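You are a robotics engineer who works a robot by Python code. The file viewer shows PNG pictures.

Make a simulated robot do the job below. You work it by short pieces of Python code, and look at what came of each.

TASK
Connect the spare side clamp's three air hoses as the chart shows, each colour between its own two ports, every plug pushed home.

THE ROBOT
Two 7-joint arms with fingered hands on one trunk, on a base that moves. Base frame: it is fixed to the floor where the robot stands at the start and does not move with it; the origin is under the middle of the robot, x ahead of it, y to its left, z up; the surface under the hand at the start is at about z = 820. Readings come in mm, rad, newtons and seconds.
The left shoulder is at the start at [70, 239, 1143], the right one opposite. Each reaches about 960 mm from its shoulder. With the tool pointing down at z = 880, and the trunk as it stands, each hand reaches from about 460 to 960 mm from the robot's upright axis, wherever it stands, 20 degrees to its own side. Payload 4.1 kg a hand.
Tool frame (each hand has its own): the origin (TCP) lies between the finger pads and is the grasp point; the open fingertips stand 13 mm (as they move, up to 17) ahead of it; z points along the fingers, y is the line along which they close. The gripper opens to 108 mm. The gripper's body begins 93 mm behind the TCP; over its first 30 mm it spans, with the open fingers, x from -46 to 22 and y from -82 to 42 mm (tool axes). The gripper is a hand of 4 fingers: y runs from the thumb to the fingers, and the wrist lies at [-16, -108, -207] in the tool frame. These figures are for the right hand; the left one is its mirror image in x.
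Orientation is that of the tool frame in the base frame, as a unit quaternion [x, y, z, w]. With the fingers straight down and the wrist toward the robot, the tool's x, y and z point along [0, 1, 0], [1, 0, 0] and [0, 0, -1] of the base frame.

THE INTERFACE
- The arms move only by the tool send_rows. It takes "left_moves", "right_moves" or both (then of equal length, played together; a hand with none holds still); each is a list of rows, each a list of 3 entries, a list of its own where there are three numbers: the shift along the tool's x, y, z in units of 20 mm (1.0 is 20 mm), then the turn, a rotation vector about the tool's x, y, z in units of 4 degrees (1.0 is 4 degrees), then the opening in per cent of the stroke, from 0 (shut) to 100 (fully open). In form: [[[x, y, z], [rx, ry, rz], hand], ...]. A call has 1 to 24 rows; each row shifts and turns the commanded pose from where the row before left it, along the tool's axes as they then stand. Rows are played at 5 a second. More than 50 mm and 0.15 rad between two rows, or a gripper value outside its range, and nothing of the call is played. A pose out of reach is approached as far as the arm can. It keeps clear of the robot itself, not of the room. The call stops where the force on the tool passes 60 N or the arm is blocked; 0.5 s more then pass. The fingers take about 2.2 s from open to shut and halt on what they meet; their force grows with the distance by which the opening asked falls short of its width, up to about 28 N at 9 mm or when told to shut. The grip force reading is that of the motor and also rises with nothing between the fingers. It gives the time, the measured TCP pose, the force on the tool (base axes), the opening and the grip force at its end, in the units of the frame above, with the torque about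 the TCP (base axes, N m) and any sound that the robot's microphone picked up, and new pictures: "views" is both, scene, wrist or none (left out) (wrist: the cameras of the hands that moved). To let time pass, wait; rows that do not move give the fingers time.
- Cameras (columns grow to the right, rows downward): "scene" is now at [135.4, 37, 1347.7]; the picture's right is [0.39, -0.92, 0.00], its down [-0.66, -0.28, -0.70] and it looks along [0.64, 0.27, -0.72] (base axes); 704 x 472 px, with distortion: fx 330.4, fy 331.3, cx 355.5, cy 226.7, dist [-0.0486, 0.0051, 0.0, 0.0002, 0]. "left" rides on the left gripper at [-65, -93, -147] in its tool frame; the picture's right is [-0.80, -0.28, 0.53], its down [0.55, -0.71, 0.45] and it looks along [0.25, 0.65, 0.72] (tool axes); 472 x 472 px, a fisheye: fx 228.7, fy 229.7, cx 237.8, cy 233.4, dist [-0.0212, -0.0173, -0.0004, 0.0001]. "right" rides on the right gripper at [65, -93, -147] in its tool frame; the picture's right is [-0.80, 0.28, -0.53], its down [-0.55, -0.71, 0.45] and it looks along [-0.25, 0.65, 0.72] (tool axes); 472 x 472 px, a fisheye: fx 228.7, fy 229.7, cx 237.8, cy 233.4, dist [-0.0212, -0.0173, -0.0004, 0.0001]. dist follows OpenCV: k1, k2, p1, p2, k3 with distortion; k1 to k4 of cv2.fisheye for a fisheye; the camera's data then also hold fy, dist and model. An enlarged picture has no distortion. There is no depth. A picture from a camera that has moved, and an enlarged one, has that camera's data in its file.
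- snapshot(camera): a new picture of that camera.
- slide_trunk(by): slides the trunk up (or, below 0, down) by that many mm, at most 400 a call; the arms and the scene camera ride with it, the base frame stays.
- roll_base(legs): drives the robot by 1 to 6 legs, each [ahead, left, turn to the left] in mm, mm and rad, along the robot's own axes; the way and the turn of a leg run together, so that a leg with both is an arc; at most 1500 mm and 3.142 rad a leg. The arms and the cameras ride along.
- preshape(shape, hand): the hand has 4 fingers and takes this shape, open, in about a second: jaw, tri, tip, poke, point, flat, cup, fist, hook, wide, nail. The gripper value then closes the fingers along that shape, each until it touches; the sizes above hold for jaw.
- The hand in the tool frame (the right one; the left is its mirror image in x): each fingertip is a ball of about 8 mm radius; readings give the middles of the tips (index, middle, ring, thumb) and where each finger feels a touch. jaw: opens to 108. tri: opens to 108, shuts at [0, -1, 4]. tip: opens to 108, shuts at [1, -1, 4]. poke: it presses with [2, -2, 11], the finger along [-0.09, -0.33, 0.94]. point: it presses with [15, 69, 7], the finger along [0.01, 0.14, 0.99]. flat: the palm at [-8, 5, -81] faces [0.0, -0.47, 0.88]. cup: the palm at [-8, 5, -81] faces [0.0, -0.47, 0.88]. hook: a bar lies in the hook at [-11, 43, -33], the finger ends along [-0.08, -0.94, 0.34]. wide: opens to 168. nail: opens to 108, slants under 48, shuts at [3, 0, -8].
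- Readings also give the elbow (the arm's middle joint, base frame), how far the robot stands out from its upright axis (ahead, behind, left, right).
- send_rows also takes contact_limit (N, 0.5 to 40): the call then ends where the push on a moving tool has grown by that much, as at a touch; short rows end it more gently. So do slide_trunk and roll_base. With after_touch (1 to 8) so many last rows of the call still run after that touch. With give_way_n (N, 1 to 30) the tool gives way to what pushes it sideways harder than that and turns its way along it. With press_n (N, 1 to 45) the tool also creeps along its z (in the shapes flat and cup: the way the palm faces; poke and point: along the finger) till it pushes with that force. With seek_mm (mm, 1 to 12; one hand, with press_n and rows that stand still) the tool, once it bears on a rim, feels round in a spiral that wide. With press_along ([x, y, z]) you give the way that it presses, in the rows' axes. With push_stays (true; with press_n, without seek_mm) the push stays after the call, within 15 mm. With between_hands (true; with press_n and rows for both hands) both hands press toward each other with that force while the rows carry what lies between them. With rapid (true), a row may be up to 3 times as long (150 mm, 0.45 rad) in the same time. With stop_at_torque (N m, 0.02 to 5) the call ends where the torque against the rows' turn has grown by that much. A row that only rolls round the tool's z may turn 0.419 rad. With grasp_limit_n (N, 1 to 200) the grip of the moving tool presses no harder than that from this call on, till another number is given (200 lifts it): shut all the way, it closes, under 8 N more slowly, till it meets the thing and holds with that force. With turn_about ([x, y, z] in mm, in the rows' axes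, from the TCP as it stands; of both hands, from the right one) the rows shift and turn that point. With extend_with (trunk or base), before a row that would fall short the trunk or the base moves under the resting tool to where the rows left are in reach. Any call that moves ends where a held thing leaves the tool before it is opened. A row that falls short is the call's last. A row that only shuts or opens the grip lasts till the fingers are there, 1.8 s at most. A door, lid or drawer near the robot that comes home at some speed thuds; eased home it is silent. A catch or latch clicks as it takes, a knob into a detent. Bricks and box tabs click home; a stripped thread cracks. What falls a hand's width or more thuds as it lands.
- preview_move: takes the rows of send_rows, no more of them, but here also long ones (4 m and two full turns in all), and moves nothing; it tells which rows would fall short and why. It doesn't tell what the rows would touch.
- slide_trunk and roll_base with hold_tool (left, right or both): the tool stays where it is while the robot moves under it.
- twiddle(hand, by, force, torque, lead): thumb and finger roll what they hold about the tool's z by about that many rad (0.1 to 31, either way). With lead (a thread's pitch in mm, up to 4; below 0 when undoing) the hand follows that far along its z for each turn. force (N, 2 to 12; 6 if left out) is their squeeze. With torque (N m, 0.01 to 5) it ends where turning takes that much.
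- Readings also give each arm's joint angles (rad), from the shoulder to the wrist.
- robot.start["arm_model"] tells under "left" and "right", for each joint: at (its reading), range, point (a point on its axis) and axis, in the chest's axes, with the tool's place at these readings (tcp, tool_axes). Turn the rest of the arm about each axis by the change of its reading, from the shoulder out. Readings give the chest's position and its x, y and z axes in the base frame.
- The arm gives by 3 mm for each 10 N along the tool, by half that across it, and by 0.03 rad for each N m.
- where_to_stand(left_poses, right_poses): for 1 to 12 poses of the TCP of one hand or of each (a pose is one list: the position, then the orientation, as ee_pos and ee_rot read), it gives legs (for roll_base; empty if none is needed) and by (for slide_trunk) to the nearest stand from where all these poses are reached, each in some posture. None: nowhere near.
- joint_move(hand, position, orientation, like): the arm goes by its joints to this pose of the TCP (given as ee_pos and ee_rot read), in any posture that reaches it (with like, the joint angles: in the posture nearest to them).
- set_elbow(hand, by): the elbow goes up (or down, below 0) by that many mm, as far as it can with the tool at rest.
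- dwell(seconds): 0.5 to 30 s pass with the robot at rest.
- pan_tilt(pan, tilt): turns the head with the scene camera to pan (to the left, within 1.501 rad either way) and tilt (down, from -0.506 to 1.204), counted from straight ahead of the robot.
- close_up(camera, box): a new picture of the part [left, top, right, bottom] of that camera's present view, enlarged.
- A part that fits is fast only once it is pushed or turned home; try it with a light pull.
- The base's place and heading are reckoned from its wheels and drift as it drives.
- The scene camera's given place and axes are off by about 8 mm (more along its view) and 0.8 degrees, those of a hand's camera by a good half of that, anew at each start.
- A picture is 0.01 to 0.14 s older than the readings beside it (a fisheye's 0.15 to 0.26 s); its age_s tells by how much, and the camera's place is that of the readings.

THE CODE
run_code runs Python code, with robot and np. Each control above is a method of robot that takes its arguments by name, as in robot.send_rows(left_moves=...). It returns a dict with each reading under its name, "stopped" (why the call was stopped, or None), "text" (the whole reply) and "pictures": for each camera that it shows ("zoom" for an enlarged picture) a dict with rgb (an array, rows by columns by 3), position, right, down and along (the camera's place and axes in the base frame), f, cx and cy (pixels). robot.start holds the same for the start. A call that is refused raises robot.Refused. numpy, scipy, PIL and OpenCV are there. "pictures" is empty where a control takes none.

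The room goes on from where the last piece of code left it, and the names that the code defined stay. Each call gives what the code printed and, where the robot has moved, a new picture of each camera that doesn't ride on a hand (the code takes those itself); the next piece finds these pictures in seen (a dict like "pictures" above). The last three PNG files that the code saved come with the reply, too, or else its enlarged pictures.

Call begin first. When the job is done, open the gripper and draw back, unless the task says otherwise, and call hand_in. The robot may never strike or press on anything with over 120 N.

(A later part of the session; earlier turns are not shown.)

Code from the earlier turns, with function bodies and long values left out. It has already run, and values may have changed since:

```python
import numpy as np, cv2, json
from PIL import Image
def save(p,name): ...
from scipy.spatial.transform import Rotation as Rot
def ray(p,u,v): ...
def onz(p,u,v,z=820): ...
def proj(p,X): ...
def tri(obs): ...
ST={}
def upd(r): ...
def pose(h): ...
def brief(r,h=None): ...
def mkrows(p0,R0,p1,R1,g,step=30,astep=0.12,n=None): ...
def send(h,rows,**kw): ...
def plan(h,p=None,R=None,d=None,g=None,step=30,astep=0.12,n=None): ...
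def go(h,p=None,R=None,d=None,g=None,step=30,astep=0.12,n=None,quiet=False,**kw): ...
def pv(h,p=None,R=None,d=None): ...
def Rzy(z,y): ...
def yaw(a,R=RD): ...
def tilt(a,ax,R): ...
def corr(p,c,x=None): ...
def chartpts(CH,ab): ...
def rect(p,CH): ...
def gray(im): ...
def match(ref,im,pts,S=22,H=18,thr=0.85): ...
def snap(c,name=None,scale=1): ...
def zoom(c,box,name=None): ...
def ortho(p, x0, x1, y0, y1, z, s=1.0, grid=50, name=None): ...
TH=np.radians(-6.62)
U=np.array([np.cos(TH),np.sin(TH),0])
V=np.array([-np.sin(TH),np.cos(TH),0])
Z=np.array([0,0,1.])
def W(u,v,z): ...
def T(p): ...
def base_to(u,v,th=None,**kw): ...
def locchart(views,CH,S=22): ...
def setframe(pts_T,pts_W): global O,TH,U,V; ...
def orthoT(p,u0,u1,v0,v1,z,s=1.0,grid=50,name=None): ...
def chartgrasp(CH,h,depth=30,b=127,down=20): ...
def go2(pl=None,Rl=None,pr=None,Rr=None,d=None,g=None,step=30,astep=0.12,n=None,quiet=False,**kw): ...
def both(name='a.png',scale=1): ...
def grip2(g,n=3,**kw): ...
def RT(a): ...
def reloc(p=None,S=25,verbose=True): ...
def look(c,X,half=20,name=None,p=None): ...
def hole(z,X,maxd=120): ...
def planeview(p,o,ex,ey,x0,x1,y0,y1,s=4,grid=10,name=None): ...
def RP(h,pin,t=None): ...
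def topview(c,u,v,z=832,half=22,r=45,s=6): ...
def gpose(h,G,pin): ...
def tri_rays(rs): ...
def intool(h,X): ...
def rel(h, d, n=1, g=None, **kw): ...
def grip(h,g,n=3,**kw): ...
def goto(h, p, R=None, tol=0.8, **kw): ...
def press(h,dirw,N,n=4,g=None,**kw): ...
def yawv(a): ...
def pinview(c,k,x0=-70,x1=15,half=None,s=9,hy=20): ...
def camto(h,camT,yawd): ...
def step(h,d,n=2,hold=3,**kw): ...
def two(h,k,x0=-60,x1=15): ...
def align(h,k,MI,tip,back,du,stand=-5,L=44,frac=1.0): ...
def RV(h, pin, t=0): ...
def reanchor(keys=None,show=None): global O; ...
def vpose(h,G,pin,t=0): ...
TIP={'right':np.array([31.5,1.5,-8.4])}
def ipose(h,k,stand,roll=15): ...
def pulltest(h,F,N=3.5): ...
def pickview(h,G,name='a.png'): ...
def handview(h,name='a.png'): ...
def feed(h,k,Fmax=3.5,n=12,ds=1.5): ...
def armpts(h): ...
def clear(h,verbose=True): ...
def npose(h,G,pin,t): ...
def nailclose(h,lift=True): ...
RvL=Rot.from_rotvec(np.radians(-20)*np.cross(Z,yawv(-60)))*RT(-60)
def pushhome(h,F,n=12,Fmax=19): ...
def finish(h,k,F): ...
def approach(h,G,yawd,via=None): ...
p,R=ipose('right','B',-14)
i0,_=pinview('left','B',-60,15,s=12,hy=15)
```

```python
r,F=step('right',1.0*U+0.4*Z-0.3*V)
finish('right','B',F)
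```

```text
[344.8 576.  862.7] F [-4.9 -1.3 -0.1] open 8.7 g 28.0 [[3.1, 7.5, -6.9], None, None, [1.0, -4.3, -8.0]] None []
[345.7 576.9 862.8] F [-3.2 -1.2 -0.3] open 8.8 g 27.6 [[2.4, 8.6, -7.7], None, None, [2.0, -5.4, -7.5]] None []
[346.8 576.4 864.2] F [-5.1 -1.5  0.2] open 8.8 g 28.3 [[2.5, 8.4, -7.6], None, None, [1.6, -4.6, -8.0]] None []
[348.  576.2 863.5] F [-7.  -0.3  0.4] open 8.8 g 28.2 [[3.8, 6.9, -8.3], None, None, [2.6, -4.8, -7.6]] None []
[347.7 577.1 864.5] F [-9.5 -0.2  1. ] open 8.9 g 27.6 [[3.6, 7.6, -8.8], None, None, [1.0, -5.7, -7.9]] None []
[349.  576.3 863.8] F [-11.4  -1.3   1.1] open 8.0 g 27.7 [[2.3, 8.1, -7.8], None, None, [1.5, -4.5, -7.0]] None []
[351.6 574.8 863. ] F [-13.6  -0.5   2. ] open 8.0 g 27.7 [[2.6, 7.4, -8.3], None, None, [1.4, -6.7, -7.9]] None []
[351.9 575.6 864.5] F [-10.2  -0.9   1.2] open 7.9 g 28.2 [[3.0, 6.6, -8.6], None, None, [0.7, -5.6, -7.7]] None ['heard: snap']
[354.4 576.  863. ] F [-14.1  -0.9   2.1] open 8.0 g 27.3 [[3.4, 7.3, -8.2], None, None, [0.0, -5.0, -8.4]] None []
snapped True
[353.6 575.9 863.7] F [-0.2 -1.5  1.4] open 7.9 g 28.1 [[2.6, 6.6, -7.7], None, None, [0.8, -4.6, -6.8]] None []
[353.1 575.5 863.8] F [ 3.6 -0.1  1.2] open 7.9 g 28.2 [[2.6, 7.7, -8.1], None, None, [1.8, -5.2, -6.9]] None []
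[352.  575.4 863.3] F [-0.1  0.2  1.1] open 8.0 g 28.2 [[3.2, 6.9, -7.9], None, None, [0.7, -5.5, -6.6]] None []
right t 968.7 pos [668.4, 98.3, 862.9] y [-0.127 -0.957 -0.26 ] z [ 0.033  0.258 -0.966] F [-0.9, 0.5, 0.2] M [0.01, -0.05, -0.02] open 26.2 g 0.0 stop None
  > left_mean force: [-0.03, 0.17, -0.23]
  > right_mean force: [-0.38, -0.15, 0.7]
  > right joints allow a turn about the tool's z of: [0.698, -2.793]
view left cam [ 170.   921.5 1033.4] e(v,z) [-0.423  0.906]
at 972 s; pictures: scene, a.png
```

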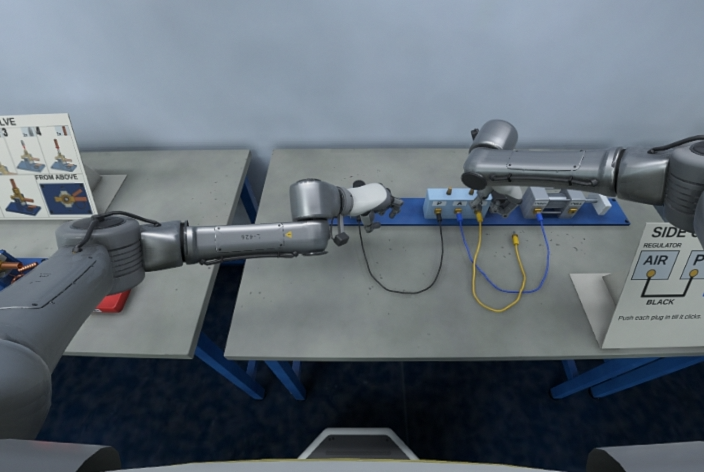

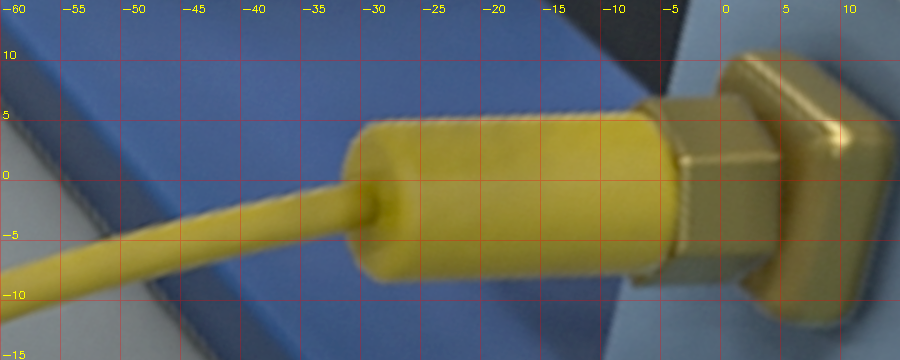

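```python
go('left',W(280,880,1040),quiet=True);go('left',W(280,1120,1090),RT(-30),quiet=True)
go('right',W(330,580,1040),RT(-70),quiet=True);go('right',W(330,520,1120),RT(-35),quiet=True)
r=upd(robot.slide_trunk(by=50));print(r['chest position'])
r=upd(robot.roll_base(legs=[[40,-175,0]]));print(r['stopped'],T(r['robot x, y, heading'][:2]+[0]));clear('right')
reanchor(['PULL'])
Image.fromarray(topview('scene',300,475,830,r=60,s=6)).save('a.png')
```

```text
[31.9, 510.5, 1420.2]
None [-298.2  733.4    0. ]
right axis-to-chart upper/fore/hand/cam [423, 313, 222, 301] elbow [  13.1  188.1 1482.8] wrist [ 272.2  396.6 1378.9] q [1.368, 1.325, -1.653, 1.998, 0.848, -1.215, 1.831]
PULL [-1.6  1.2  0. ]
shift only [ 243.498 -426.07     0.   ]
at 983 s; pictures: scene, a.png
```

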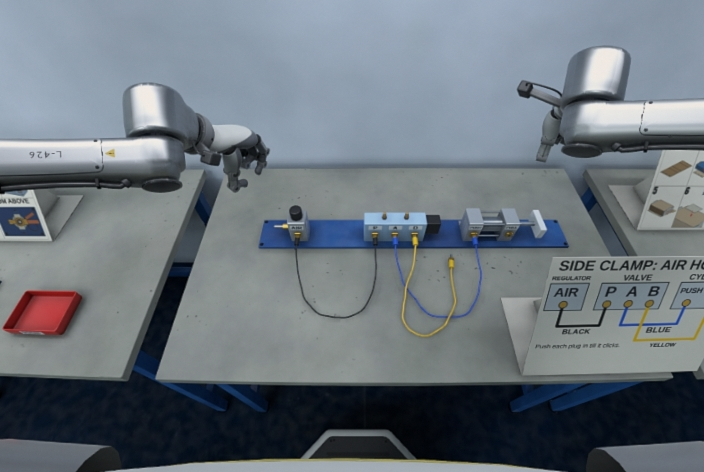

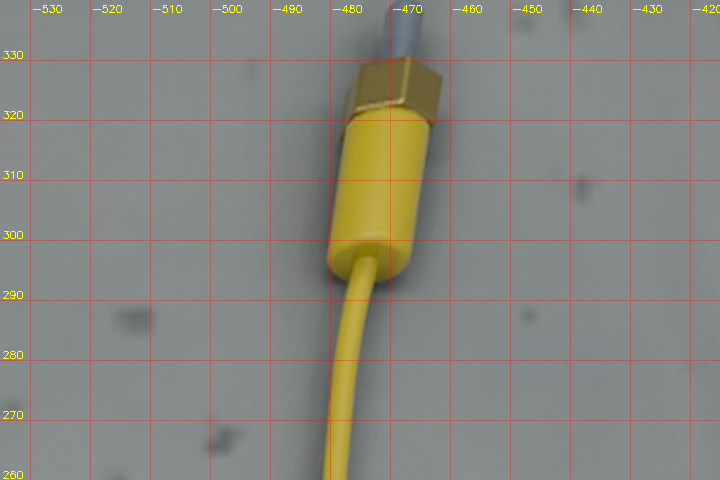

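```python
G=W(308.9,471.9,830);p,R=vpose('right',G,yawv(-5))
go('right',W(330,470,1080),RT(-65),quiet=True);clear('right')
for dz in (160,100,60,30,7):
    r=go('right',p+dz*Z,R,g=24,quiet=True,step=12,**({} if dz>100 else dict(contact_limit=3)));c=clear('right')
    if r['stopped'] or c[1]<98 or c[0]<120: break
print(T(r['right_ee_pos']),T(p));robot.dwell(seconds=0.5);pickview('right',G)
```

```text
right axis-to-chart upper/fore/hand/cam [322, 265, 200, 322] elbow [ 105.9  279.5 1403.5] wrist [ 269.8  562.8 1286.8] q [1.279, 0.932, -1.625, 1.977, 0.951, -1.693, 2.548]
right axis-to-chart upper/fore/hand/cam [247, 199, 204, 297] elbow [ 119.6  319.9 1330.4] wrist [ 301.6  579.6 1189.6] q [1.141, 0.754, -1.59, 1.717, 1.105, -1.775, 2.943]
right axis-to-chart upper/fore/hand/cam [214, 161, 223, 292] elbow [ 112.3  337.9 1295.4] wrist [ 299.8  578.7 1129.2] q [1.07, 0.679, -1.63, 1.585, 1.044, -1.686, 2.932]
right axis-to-chart upper/fore/hand/cam [191, 142, 241, 301] elbow [ 111.7  357.9 1271. ] wrist [ 302.5  580.3 1087.9] q [1.03, 0.613, -1.665, 1.459, 1.012, -1.614, 2.909]
right axis-to-chart upper/fore/hand/cam [177, 130, 251, 308] elbow [ 104.7  370.  1254.4] wrist [ 300.1  583.2 1057.7] q [0.993, 0.564, -1.679, 1.375, 0.977, -1.58, 2.904]
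right axis-to-chart upper/fore/hand/cam [164, 121, 258, 314] elbow [ 102.   380.3 1238. ] wrist [ 299.7  582.6 1036. ] q [0.963, 0.524, -1.684, 1.293, 0.962, -1.536, 2.88]
[306.8 473.6 829. ] [307.1 472.1 822. ]
at 996 s; pictures: scene, a.png
```

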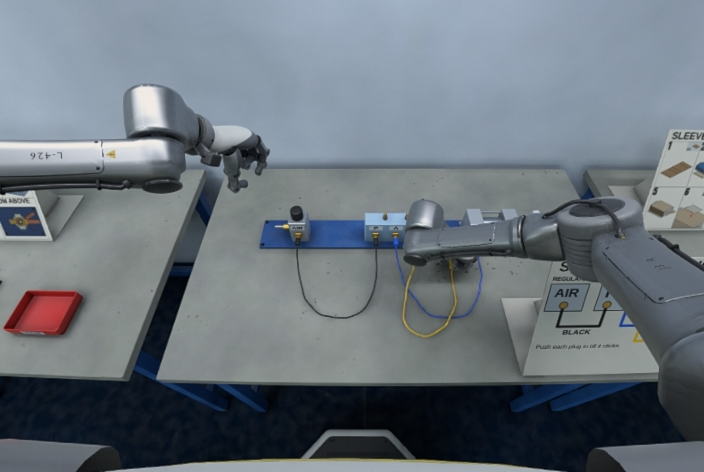

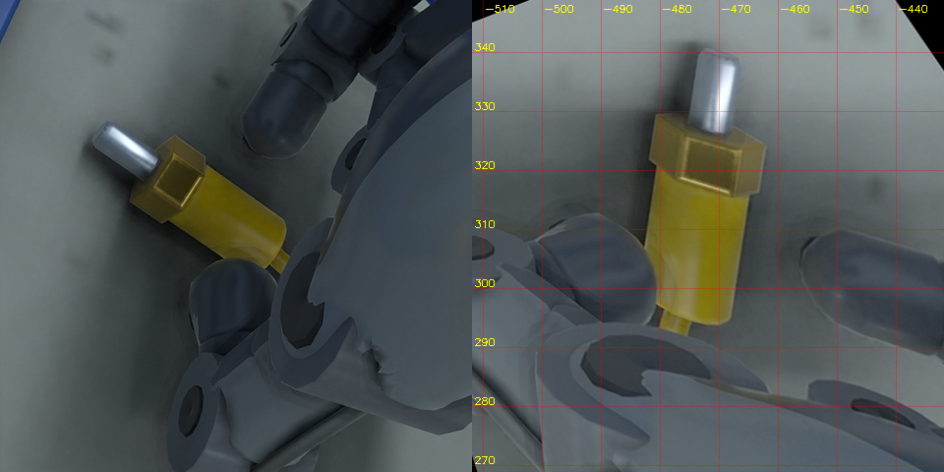

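```python
rel('right',0.3*V+0.5*U-3*Z,2)
r=nailclose('right')
r=rel('right',85*Z,8);robot.dwell(seconds=0.5);handview('right','b.png')
p,R=ipose('right','PULL',-14)
for d in (-12*U+100*V+50*Z,-10*U+50*V+50*Z,-8*U+45*Z,-6*U+20*Z,-4*U):
    r=go('right',p+d,R,step=10,astep=0.05,quiet=True,contact_limit=4);c=clear('right')
    if r['stopped'] or c[1]<92 or c[0]<120: break
print(T(r['right_ee_pos']),T(p),r['right_grasp_force'])
```

```text
[307.  474.  820.5] [1.2, -1.2, 4.3] 26.8 0.1 [[4.8, 18.1, 0.4], None, None, None] None
   [307.  474.5 820.2] [-0.4, -1.3, 4.0] 10.3 6.2 [[3.8, 7.1, -5.4], None, None, [1.2, -7.3, -8.1]] None
   [307.6 474.1 819.9] [-0.5, -0.5, 2.0] 10.3 28.3 [[2.9, 7.1, -7.2], None, None, [1.7, -5.9, -8.7]] None
  lifted [306.1 474.4 827.2] 9.6 28.0 [[2.8, 6.9, -7.9], None, None, [2.2, -7.3, -9.0]] None
right axis-to-chart upper/fore/hand/cam [241, 130, 167, 242] elbow [  70.4  262.2 1309.3] wrist [ 302.4  459.4 1140. ] q [0.976, 0.895, -1.541, 1.621, 1.009, -1.377, 2.674]
right axis-to-chart upper/fore/hand/cam [253, 124, 149, 227] elbow [  54.7  244.8 1315.4] wrist [ 303.4  411.  1138.9] q [0.956, 0.958, -1.543, 1.588, 1.011, -1.316, 2.597]
right axis-to-chart upper/fore/hand/cam [266, 122, 143, 221] elbow [  44.   228.7 1325.5] wrist [ 302.8  361.2 1135.8] q [0.941, 1.012, -1.552, 1.536, 1.025, -1.243, 2.513]
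right axis-to-chart upper/fore/hand/cam [249, 106, 146, 228] elbow [  45.7  236.8 1306.7] wrist [ 307.5  358.4 1111.3] q [0.913, 0.963, -1.553, 1.454, 1.014, -1.203, 2.487]
right axis-to-chart upper/fore/hand/cam [233, 90, 144, 233] elbow [  47.3  250.  1289.7] wrist [ 306.7  361.1 1088.9] q [0.887, 0.922, -1.553, 1.389, 0.997, -1.173, 2.487]
[323.2 311.2 860.9] [328.5 309.4 862.3] 27.7
at 1019 s; pictures: scene, b.png
```

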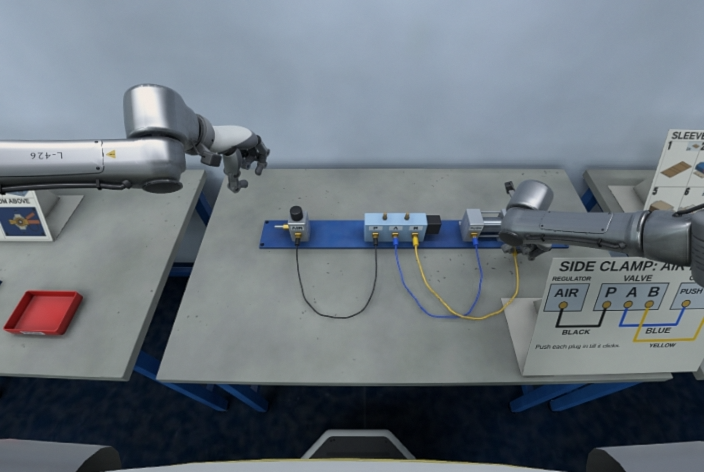

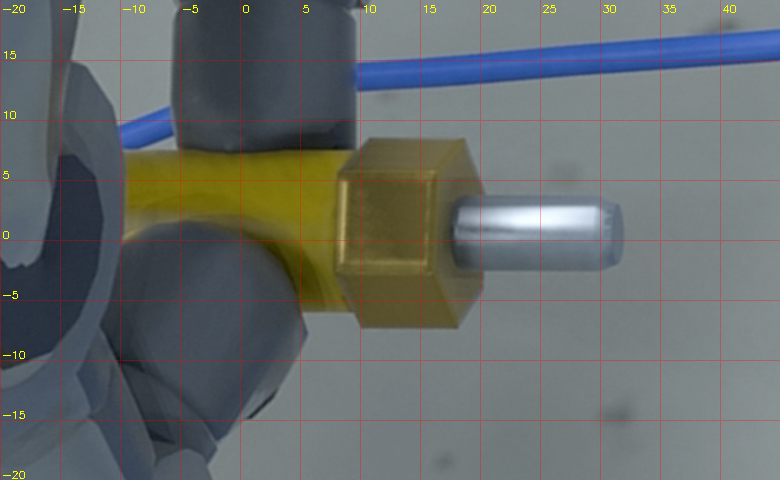

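```python
r=goto('right',p,R,step=6,contact_limit=3);clear('right')
go('left',W(280,700,1040),RvL,quiet=True);go('left',W(295,575,932),RvL,quiet=True,contact_limit=3);robot.dwell(seconds=0.7);clear('left')
MI=two('right','PULL');snap('left','b.png');
```

```text
right axis-to-chart upper/fore/hand/cam [233, 94, 149, 237] elbow [  51.   250.  1291.3] wrist [ 311.6  358.5 1091. ] q [0.892, 0.916, -1.55, 1.375, 1.004, -1.175, 2.475]
left axis-to-chart upper/fore/hand/cam [680, 377, 288, 304] elbow [  63.1 1028.7 1165.9] wrist [ 220.2  734.1 1088.1] q [0.778, 0.318, -1.388, 1.421, 0.192, -0.377, 0.754]
view left cam [ 167.5  664.5 1035.4] e(v,z) [-0.419  0.908]
view right cam [ 395.9  361.6 1027.8] e(v,z) [-0.944  0.331]
[329.3 308.2 861.7] 28.3 9.1 [[3.3, 6.6, -8.4], None, None, [2.5, -6.0, -7.5]]
at 1031 s; pictures: scene, a.png, b.png
```

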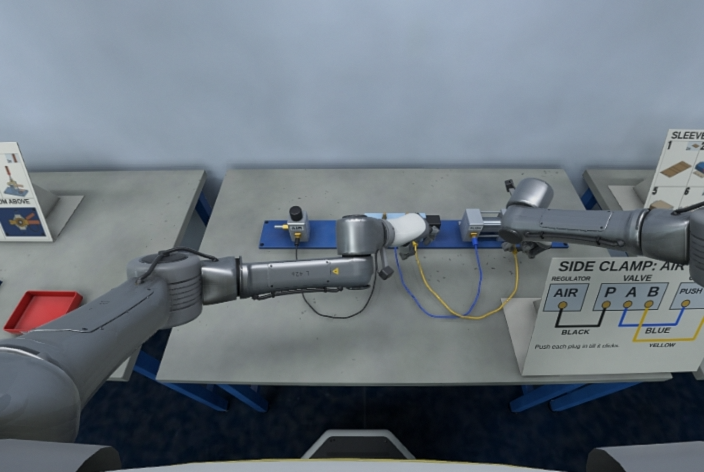

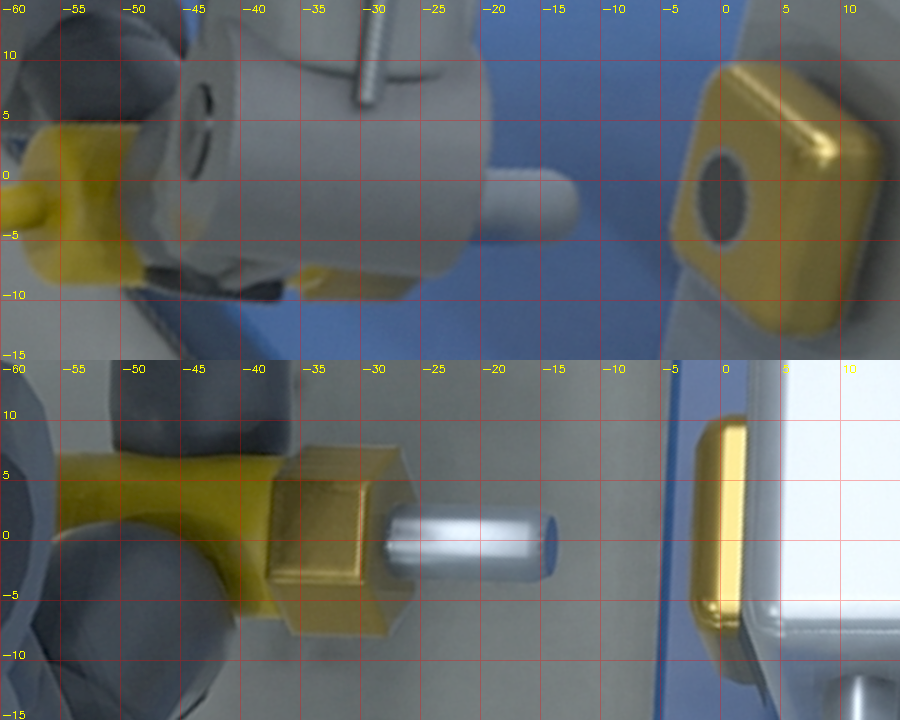

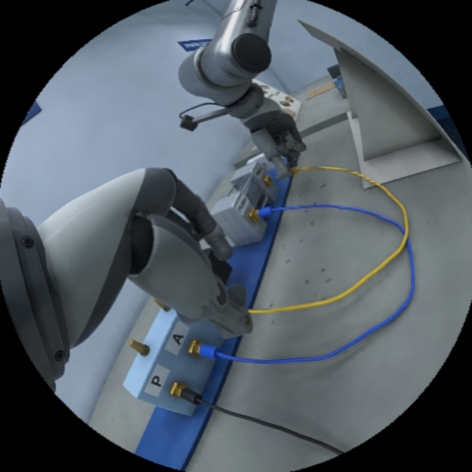

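```python
step('right',9.5*U+0.9*V+1.0*Z,4)
i0,_=pinview('left','PULL',-60,15,s=12,hy=15)
r,F=feed('right','PULL',3.2)
MI=two('right','PULL');Image.fromarray(i0).save('b.png');clear('right');
```

```text
[338.  308.5 862.6] F [-0.1  0.2 -0.3] open 8.6 g 28.4 [[2.6, 6.4, -7.6], None, None, [2.0, -6.2, -7.5]] None []
view left cam [ 167.5  664.5 1035.4] e(v,z) [-0.419  0.908]
[340.1 309.9 863.5] F [ 0.1  0.1 -0.2] open 8.7 g 27.9 [[2.7, 7.4, -7.6], None, None, [1.7, -5.4, -8.5]] None []
[341.6 309.8 863.4] F [-0.2 -0.1 -0. ] open 8.7 g 27.7 [[3.1, 7.1, -9.1], None, None, [0.7, -6.0, -8.1]] None []
[342.  310.5 863.2] F [-0.9 -1.3  0.4] open 8.9 g 27.5 [[2.9, 6.9, -8.4], None, None, [0.4, -5.9, -7.3]] None []
[343.8 309.8 863.2] F [-1.7 -1.5  0.2] open 8.9 g 27.6 [[3.9, 6.7, -7.8], None, None, [1.3, -5.8, -7.6]] None []
[344.4 309.4 863.2] F [-3.3 -0.8 -0. ] open 8.9 g 27.6 [[2.2, 6.9, -7.0], None, None, [1.2, -6.4, -6.8]] None []
view left cam [ 167.3  664.3 1035.5] e(v,z) [-0.42   0.908]
view right cam [ 411.3  364.  1029.2] e(v,z) [-0.94  0.34]
[344.4 309.4 863.2] 27.6 8.9 [[2.2, 6.9, -7.0], None, None, [1.2, -6.4, -6.8]]
right axis-to-chart upper/fore/hand/cam [228, 102, 165, 253] elbow [  60.2  263.6 1290.5] wrist [ 328.2  359.8 1091.2] q [0.92, 0.876, -1.566, 1.3, 1.038, -1.166, 2.436]
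at 1041 s; pictures: scene, a.png, b.png
```

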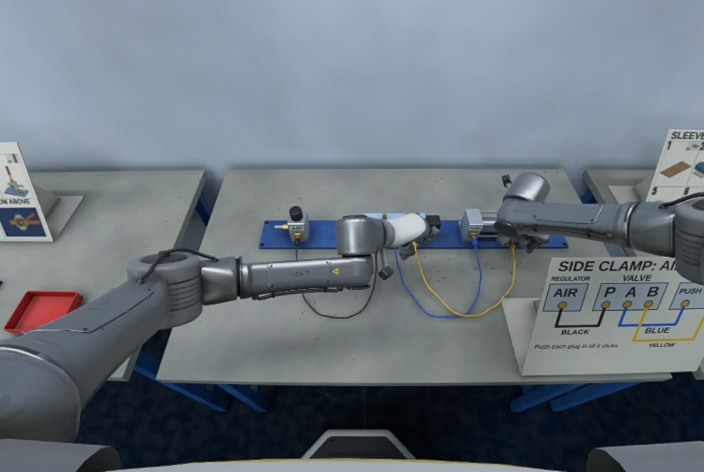

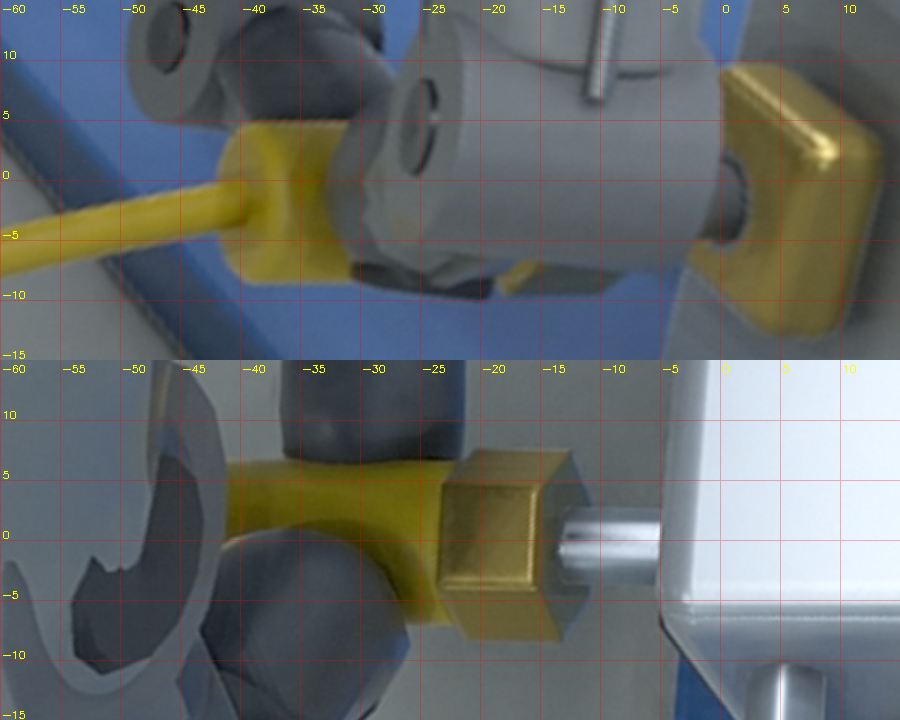

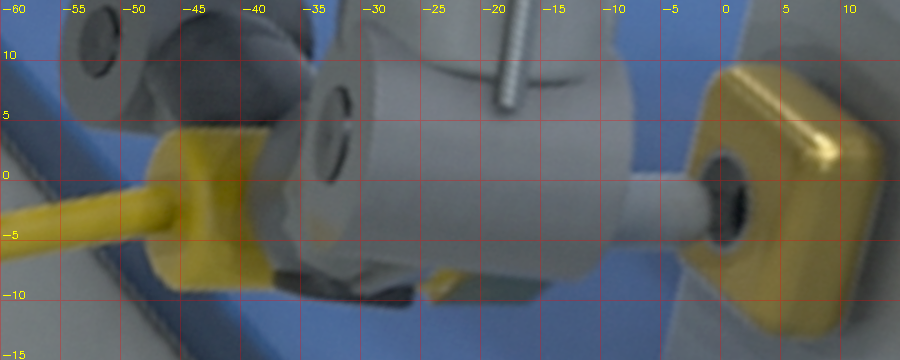

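```python
r,F=step('right',1.0*U-0.3*V)
finish('right','PULL',F)
```

```text
[345.6 309.9 863.7] F [-4.4 -0.   0.5] open 8.9 g 28.2 [[3.5, 6.8, -7.8], None, None, [0.8, -6.2, -7.0]] None []
[347.6 309.6 863.9] F [-4.1 -1.   0.6] open 8.9 g 28.1 [[2.5, 7.0, -7.5], None, None, [1.4, -5.5, -6.6]] None []
[348.1 309.6 863.9] F [-5.6 -0.5  0.5] open 8.9 g 28.4 [[3.6, 7.2, -7.9], None, None, [0.8, -5.5, -6.6]] None []
[349.1 310.  862.1] F [-7.2 -0.8  0.5] open 8.8 g 27.9 [[2.4, 7.3, -8.3], None, None, [1.1, -6.2, -8.1]] None []
[348.9 309.7 862.5] F [-9.5 -0.6  0.9] open 8.8 g 28.0 [[3.2, 6.8, -7.8], None, None, [0.3, -6.1, -6.2]] None []
[349.3 309.6 862.4] F [-11.   -0.    1.8] open 8.8 g 27.8 [[3.1, 6.4, -8.1], None, None, [1.3, -6.0, -6.2]] None []
[350.6 309.4 862.1] F [-13.8  -0.1   2.2] open 8.9 g 27.7 [[3.5, 6.9, -7.6], None, None, [1.2, -5.6, -7.0]] None []
[351.4 309.1 863.2] F [-16.6   1.3   2.9] open 8.9 g 27.8 [[3.6, 6.7, -7.5], None, None, [1.1, -6.1, -7.5]] None []
[354.7 309.6 863.7] F [-11.4   0.8   2.1] open 8.8 g 27.8 [[2.2, 7.6, -8.4], None, None, [1.2, -5.7, -6.6]] None ['heard: snap']
[354.8 309.6 863.5] F [-14.2   0.5   3.2] open 8.7 g 28.0 [[3.5, 6.6, -7.9], None, None, [1.0, -6.5, -7.6]] None []
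snapped True
[354.4 309.8 863.9] F [-5.1 -0.5  1.1] open 8.8 g 27.7 [[2.5, 6.4, -8.2], None, None, [1.3, -6.7, -7.7]] None []
[354.2 309.8 863.9] F [-2.4 -0.6  1.5] open 8.8 g 28.3 [[2.6, 7.0, -7.6], None, None, [0.7, -6.7, -7.4]] None []
[354.7 310.8 863.3] F [ 1.4 -0.2  1.3] open 8.6 g 27.8 [[2.9, 6.6, -7.9], None, None, [0.5, -6.0, -6.2]] None []
[354.4 310.8 863.3] F [ 4.6 -0.2  0.9] open 8.5 g 28.2 [[2.9, 7.0, -8.2], None, None, [1.6, -5.6, -7.1]] None []
[354.5 310.7 863.3] F [0.9 0.1 0.8] open 8.5 g 28.3 [[3.5, 7.4, -8.1], None, None, [1.7, -6.4, -6.9]] None []
right t 1065.5 pos [634.5, -164.4, 863.7] y [-0.123 -0.959 -0.256] z [ 0.03   0.254 -0.967] F [1.0, -0.8, 0.4] M [0.02, -0.01, 0.01] open 25.9 g 0.1 stop None
  > left_mean force: [0.02, 0.23, 0.0]
  > right_mean force: [-0.19, -0.29, 0.59]
  > right joints allow a turn about the tool's z of: [0.698, -2.443]
view left cam [ 167.5  664.5 1035.4] e(v,z) [-0.419  0.908]
at 1068 s; pictures: scene, a.png
```

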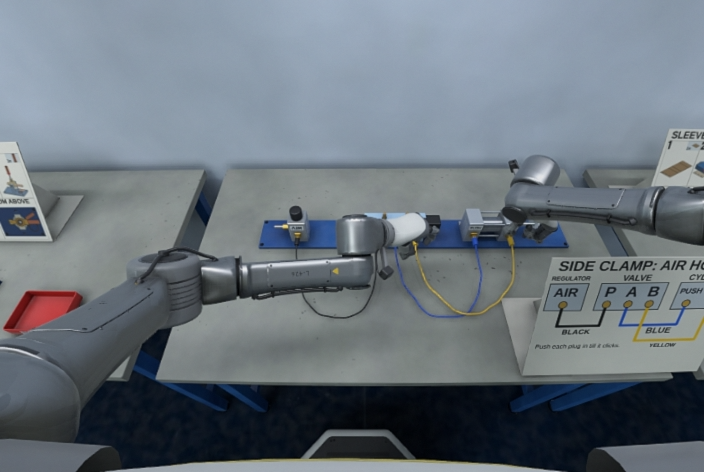

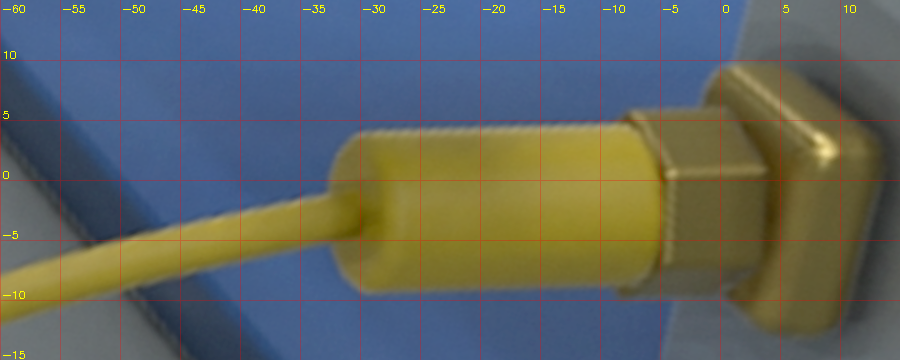

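```python
go('right',W(345,320,1040),quiet=True);go('left',W(280,700,1060),quiet=True)
go('right',W(345,330,1170),RT(-40),quiet=True);clear('right')
go2(W(300,1080,1200),RT(-20),W(330,350,1220),RT(10),quiet=True);clear('right')
s=snap('scene')
z=zoom('scene',[255,185,595,395],'a.png')
orthoT(z,-20,480,200,1040,825,2,50,'b.png');
```

```text
right axis-to-chart upper/fore/hand/cam [420, 303, 199, 286] elbow [  -6.3  173.9 1471.6] wrist [ 251.3  388.2 1376.1] q [1.229, 1.367, -1.522, 2.059, 0.806, -1.311, 1.89]
right axis-to-chart upper/fore/hand/cam [486, 346, 214, 289] elbow [ -67.3  144.3 1515.6] wrist [ 226.5  316.1 1426.9] q [1.299, 1.569, -1.529, 2.103, 1.042, -0.733, 0.948]
at 1078 s; pictures: scene, a.png, b.png
```

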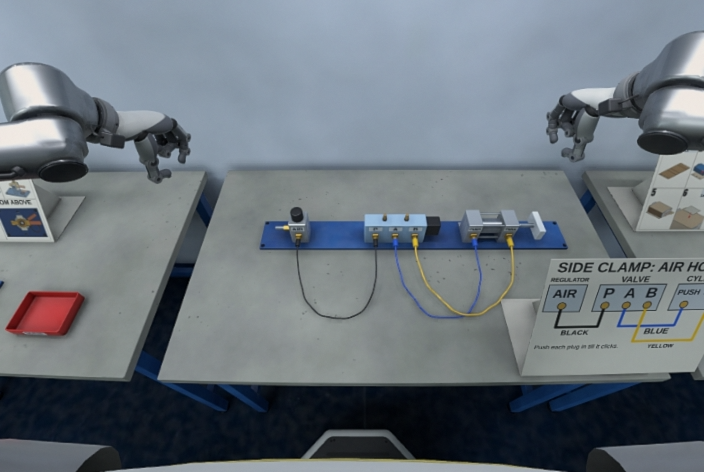

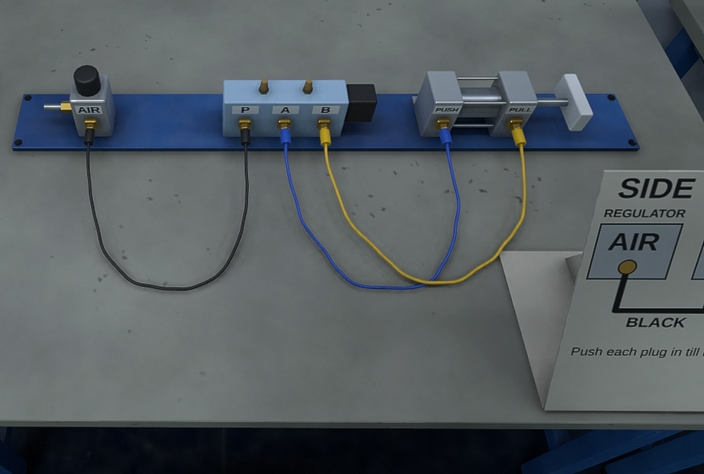

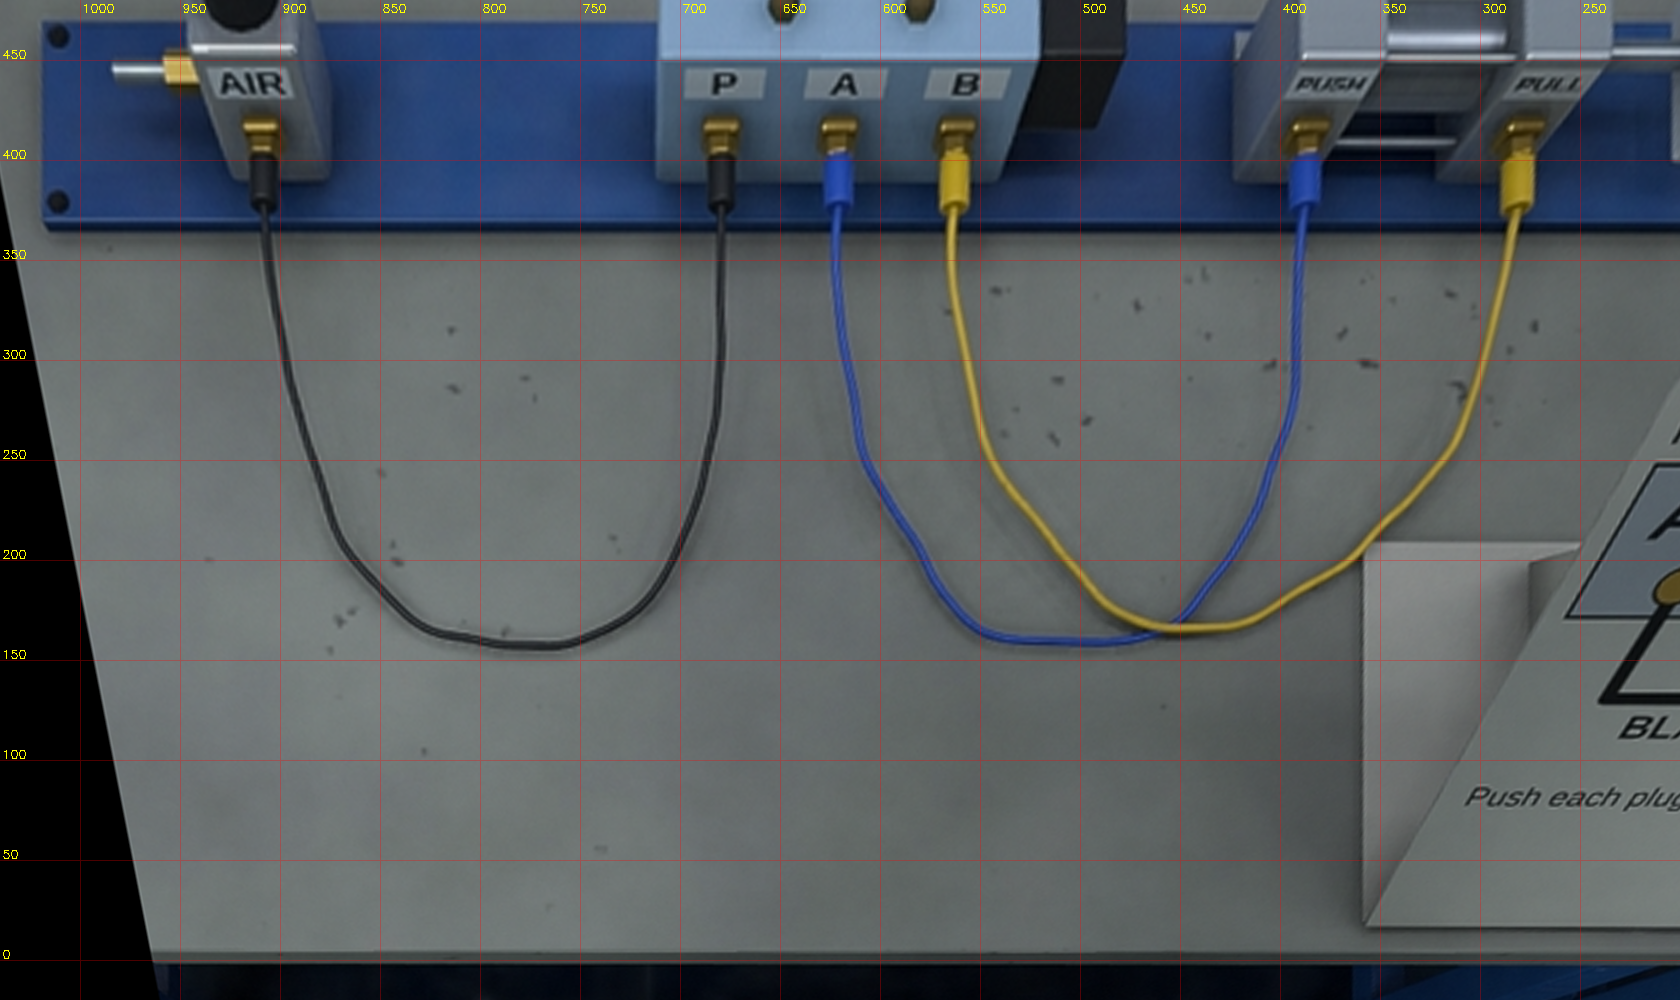

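```python
b=T(ST['robot x, y, heading'][:2]+[0])
go2(W(b[0]+560,b[1]+330,1280),RT(-20),W(b[0]+560,b[1]-330,1280),RT(20),quiet=True)
for h in('left','right'): upd(robot.preshape(shape='jaw',hand=h))
r=grip2(55,2,grasp_limit_n=200)
r=upd(robot.slide_trunk(by=1343-ST['chest position'][2]));print(r['chest position'],T(r['left_ee_pos']),T(r['right_ee_pos']))
hd=ST['robot x, y, heading'][2];print('heading',np.degrees(hd),np.degrees(TH))
r=upd(robot.roll_base(legs=[[-130,0,0],[0,152-b[1],0]]));print(r['stopped'],T(r['robot x, y, heading'][:2]+[0]),np.degrees(r['robot x, y, heading'][2]))
def chart_guess(u0,v0,dz=0):
    ea=-V;eb=-U*0.5-Z*np.sqrt(0.75);R=Rot.from_matrix(np.stack([ea,eb,np.cross(ea,eb)],1))
    return (W(u0,v0,827.3+dz)-R.apply([-6,295,0]),R)
CH=locchart([snap('scene')],chart_guess(16,361))
```

```text
left t 1082.8 pos [643.4, 593.8, 1281.4] y [ 0.887 -0.461 -0.002] z [-0.003 -0.002 -1.   ] F [-0.2, 0.4, 0.6] M [0.02, -0.03, -0.02] open 58.1 g 0.0 stop None
right t 1082.8 pos [554.7, -58.8, 1278.0] y [0.975 0.221 0.006] z [ 0.005  0.006 -1.   ] F [0.3, 0.3, 1.2] M [-0.01, -0.02, 0.01] open 59.3 g 0.0 stop None
  > left_mean force: [0.09, -0.11, 0.19]
  > right_mean force: [0.0, 0.1, 0.05]
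  > left joints allow a turn about the tool's z of: [3.665, -2.094]
  > right joints allow a turn about the tool's z of: [2.094, -3.665]
[48.0, 339.3, 1345.2] [ 264.7 1062.3 1196. ] [ 260.6  402.8 1194.3]
heading -7.563042895726867 -7.384009297350689
None [-422.2  167.3    0. ] -7.563042895726867
matches [67] res 0.04
chart corners TL TR BR BL (u,v,z) [[170.0, 366.4, 1087.3], [166.9, -53.6, 1086.3], [17.0, -51.8, 826.4], [20.1, 368.2, 827.4]]
at 1089 s; pictures: scene
```

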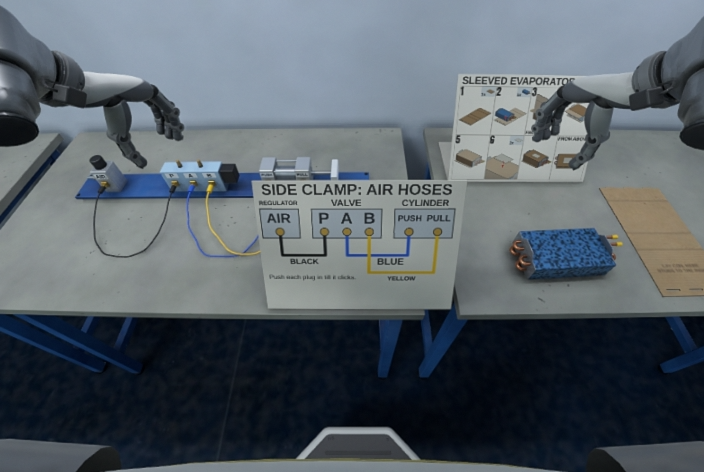

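```python
pl,Rl=chartgrasp(CH,'left',-60);pr,Rr=chartgrasp(CH,'right',-60)
pv('left',pl,Rl);pv('right',pr,Rr)
go2(pl+30*V+210*Z,None,pr-30*V+210*Z,None,quiet=True)
go2(pl+30*V+170*Z,Rl,pr-30*V+170*Z,Rr,quiet=True)
r=go2(pl+10*Z,Rl,pr+10*Z,Rr,step=15,contact_limit=4);print(T(r['left_elbow']),T(r['right_elbow']))
CH=locchart([snap('scene')],CH)
if not r['stopped']:
    pl,Rl=chartgrasp(CH,'left',30,b=122);pr,Rr=chartgrasp(CH,'right',30,b=122)
    r=go2(pl,Rl,pr,Rr,step=10,contact_limit=4)
both()
```

```text
every row is in reach
left fingertips at the last pose, as now bent (base frame): [[438.0, -28.0, 959.0], [430.0, -20.0, 943.0], [425.0, -10.0, 930.0], [370.0, -13.0, 985.0]]
every row is in reach
right fingertips at the last pose, as now bent (base frame): [[368.0, -548.0, 958.0], [359.0, -553.0, 942.0], [351.0, -562.0, 930.0], [298.0, -544.0, 985.0]]
left t 1100.1 pos [402.7, -16.7, 979.5] y [ 0.859 -0.118 -0.499] z [-0.298 -0.907 -0.299] F [0.2, 0.1, -0.3] M [0.0, 0.0, 0.0] open 58.7 g 0.0 stop None
right t 1100.1 pos [332.1, -552.4, 979.2] y [ 0.861 -0.111 -0.497] z [-0.044  0.956 -0.29 ] F [0.0, 0.5, -0.3] M [0.01, -0.01, 0.0] open 59.3 g 0.1 stop None
  > left joints allow a turn about the tool's z of: [2.094, -2.618]
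  > right joints allow a turn about the tool's z of: [2.618, -2.094]
[-197.5  759.  1293.6] [-215.3 -429.2 1284.7]
matches [67] res 0.05
chart corners TL TR BR BL (u,v,z) [[170.3, 366.4, 1087.1], [167.2, -53.6, 1086.2], [16.4, -51.8, 826.8], [19.5, 368.1, 827.8]]
left t 1104.8 pos [394.6, -105.6, 978.0] y [ 0.854 -0.117 -0.507] z [-0.3   -0.907 -0.296] F [0.3, 0.3, 0.4] M [0.01, 0.03, -0.01] open 58.7 g 0.0 stop None
right t 1104.8 pos [343.2, -462.7, 976.0] y [ 0.856 -0.12  -0.503] z [-0.042  0.954 -0.297] F [-0.5, 0.4, -0.5] M [-0.02, 0.04, 0.0] open 59.3 g 0.1 stop None
  > left joints allow a turn about the tool's z of: [3.491, -2.793]
  > right joints allow a turn about the tool's z of: [2.793, -3.491]
at 1105 s; pictures: scene, a.png
```

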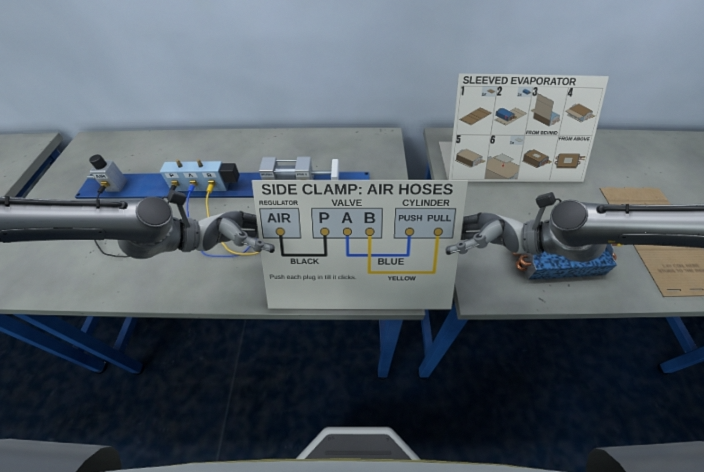

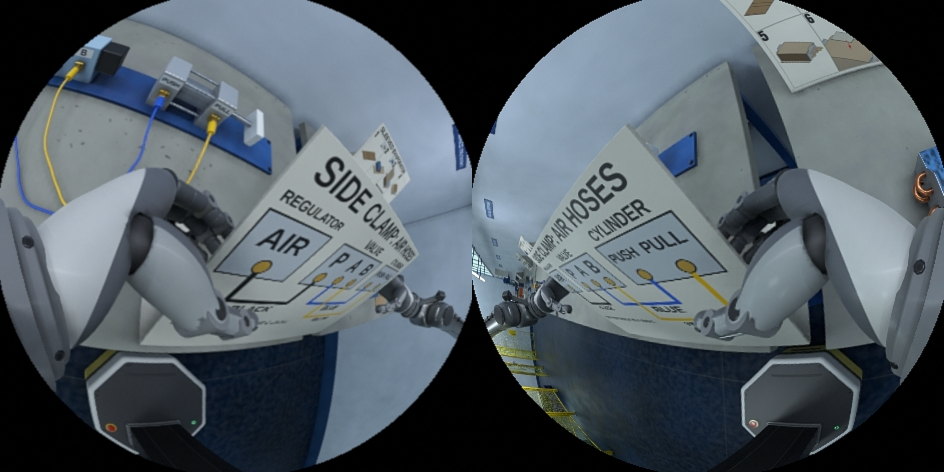

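```python
r=grip2(15,2);r=grip2(0,5)
r=go2(d=-25*U+2*Z,step=5,contact_limit=10,quiet=True)
r=go2(d=-40*U+40*Z,step=7,contact_limit=12,quiet=True)
r=upd(robot.dwell(seconds=1));brief(r)
CH=locchart([snap('scene')],(CH[0]-65*U+42*Z,CH[1]))
if min(r['left_grasp_force'],r['right_grasp_force'])>15:
    p0=np.array(ST['left_ee_pos'])
    r=upd(robot.roll_base(legs=[[0,520,0]],contact_limit=12));brief(r);print(T(r['robot x, y, heading'][:2]+[0]),np.degrees(r['robot x, y, heading'][2]))
    CH=locchart([snap('scene')],(CH[0]+np.array(ST['left_ee_pos'])-p0,CH[1]))
orthoT(snap('scene'),-100,800,-250,1450,826,0.9,100,'b.png');both()
```

```text
left t 1106.4 pos [394.4, -105.5, 978.0] y [ 0.854 -0.117 -0.507] z [-0.3   -0.907 -0.296] F [0.1, -1.5, -0.3] M [-0.01, -0.04, 0.0] open 17.0 g 0.0 stop None
right t 1106.4 pos [343.1, -462.6, 976.1] y [ 0.856 -0.12  -0.503] z [-0.042  0.954 -0.297] F [-0.3, -0.2, 0.6] M [0.03, 0.02, -0.03] open 16.2 g 0.0 stop None
  > left_mean force: [-0.14, -0.15, -0.05]
  > right_mean force: [0.03, 0.28, 0.09]
  > left joints allow a turn about the tool's z of: [3.491, -2.793]
  > right joints allow a turn about the tool's z of: [2.793, -3.491]
left t 1108.9 pos [394.5, -105.7, 978.0] y [ 0.855 -0.117 -0.506] z [-0.299 -0.907 -0.296] F [-0.7, -0.2, 0.8] M [-0.03, -0.09, 0.0] open 0.0 g 28.5 stop None
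right t 1108.9 pos [343.1, -462.4, 975.9] y [ 0.858 -0.122 -0.5  ] z [-0.038  0.954 -0.297] F [0.2, 0.6, -0.6] M [-0.05, -0.11, 0.01] open 0.0 g 27.7 stop None
  > left_mean force: [0.16, 0.04, -0.01]
  > left_touch: [[-9.2, 0.6, 3.7], [11.1, 0.2, 2.9], [27.6, 0.4, 2.0], [-0.7, -2.3, 3.3]]
  > right_mean force: [0.08, 0.34, -0.13]
  > right_touch: [[9.1, 0.0, 3.7], [-9.6, 0.4, 4.0], [-27.4, -0.2, 0.1], [1.5, -3.4, 2.6]]
  > left joints allow a turn about the tool's z of: [3.491, -2.793]
  > right joints allow a turn about the tool's z of: [2.793, -3.491]
left t 1114.4 pos [329.8, -97.0, 1018.8] y [ 0.854 -0.118 -0.506] z [-0.301 -0.906 -0.297] F [0.3, 0.1, -1.2] M [-0.03, 0.04, 0.06] open 0.0 g 28.2 stop None
right t 1114.4 pos [279.2, -452.4, 1017.3] y [ 0.855 -0.121 -0.505] z [-0.039  0.955 -0.294] F [-0.9, 0.3, -1.5] M [0.01, -0.07, -0.02] open 0.0 g 27.9 stop None
  > left_mean force: [-0.12, 0.35, -1.32]
  > left_touch: [[-8.8, 0.5, 3.5], [9.4, -0.2, 3.2], [27.6, -2.0, -0.2], [-0.7, -3.1, 2.5]]
  > right_mean force: [0.18, -0.24, -1.41]
  > right_touch: [[7.8, 1.2, 3.8], [-9.0, -1.0, 5.0], [-27.9, -1.9, 0.2], [0.7, -2.9, 2.7]]
matches [64] res 0.03
chart corners TL TR BR BL (u,v,z) [[110.0, 366.9, 1123.6], [106.2, -53.1, 1122.9], [-63.0, -51.1, 875.2], [-59.3, 368.9, 875.9]]
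left t 1125.9 pos [398.4, 410.5, 1017.9] y [ 0.854 -0.117 -0.507] z [-0.3   -0.907 -0.296] F [-0.3, -0.9, -0.9] M [-0.01, -0.05, 0.01] open 0.0 g 28.2 stop None
right t 1125.9 pos [347.5, 55.7, 1017.2] y [ 0.855 -0.123 -0.504] z [-0.037  0.954 -0.296] F [0.3, -0.2, -0.7] M [-0.03, 0.04, 0.01] open 0.0 g 28.0 stop None
  > left_touch: [[-8.1, 0.6, 4.0], [9.4, -1.0, 5.1], [26.8, -2.3, -0.1], [-0.8, -2.2, 2.9]]
  > right_touch: [[10.2, 0.2, 4.6], [-7.1, -0.8, 2.9], [-27.0, -1.4, -0.2], [0.9, -3.2, 2.6]]
[-422.3  680.     0. ] -7.448451336700702
matches [64] res 0.04
chart corners TL TR BR BL (u,v,z) [[111.2, 880.1, 1124.2], [107.2, 460.1, 1124.5], [-60.2, 461.6, 875.5], [-56.1, 881.5, 875.2]]
at 1126 s; pictures: scene, b.png, a.png
```

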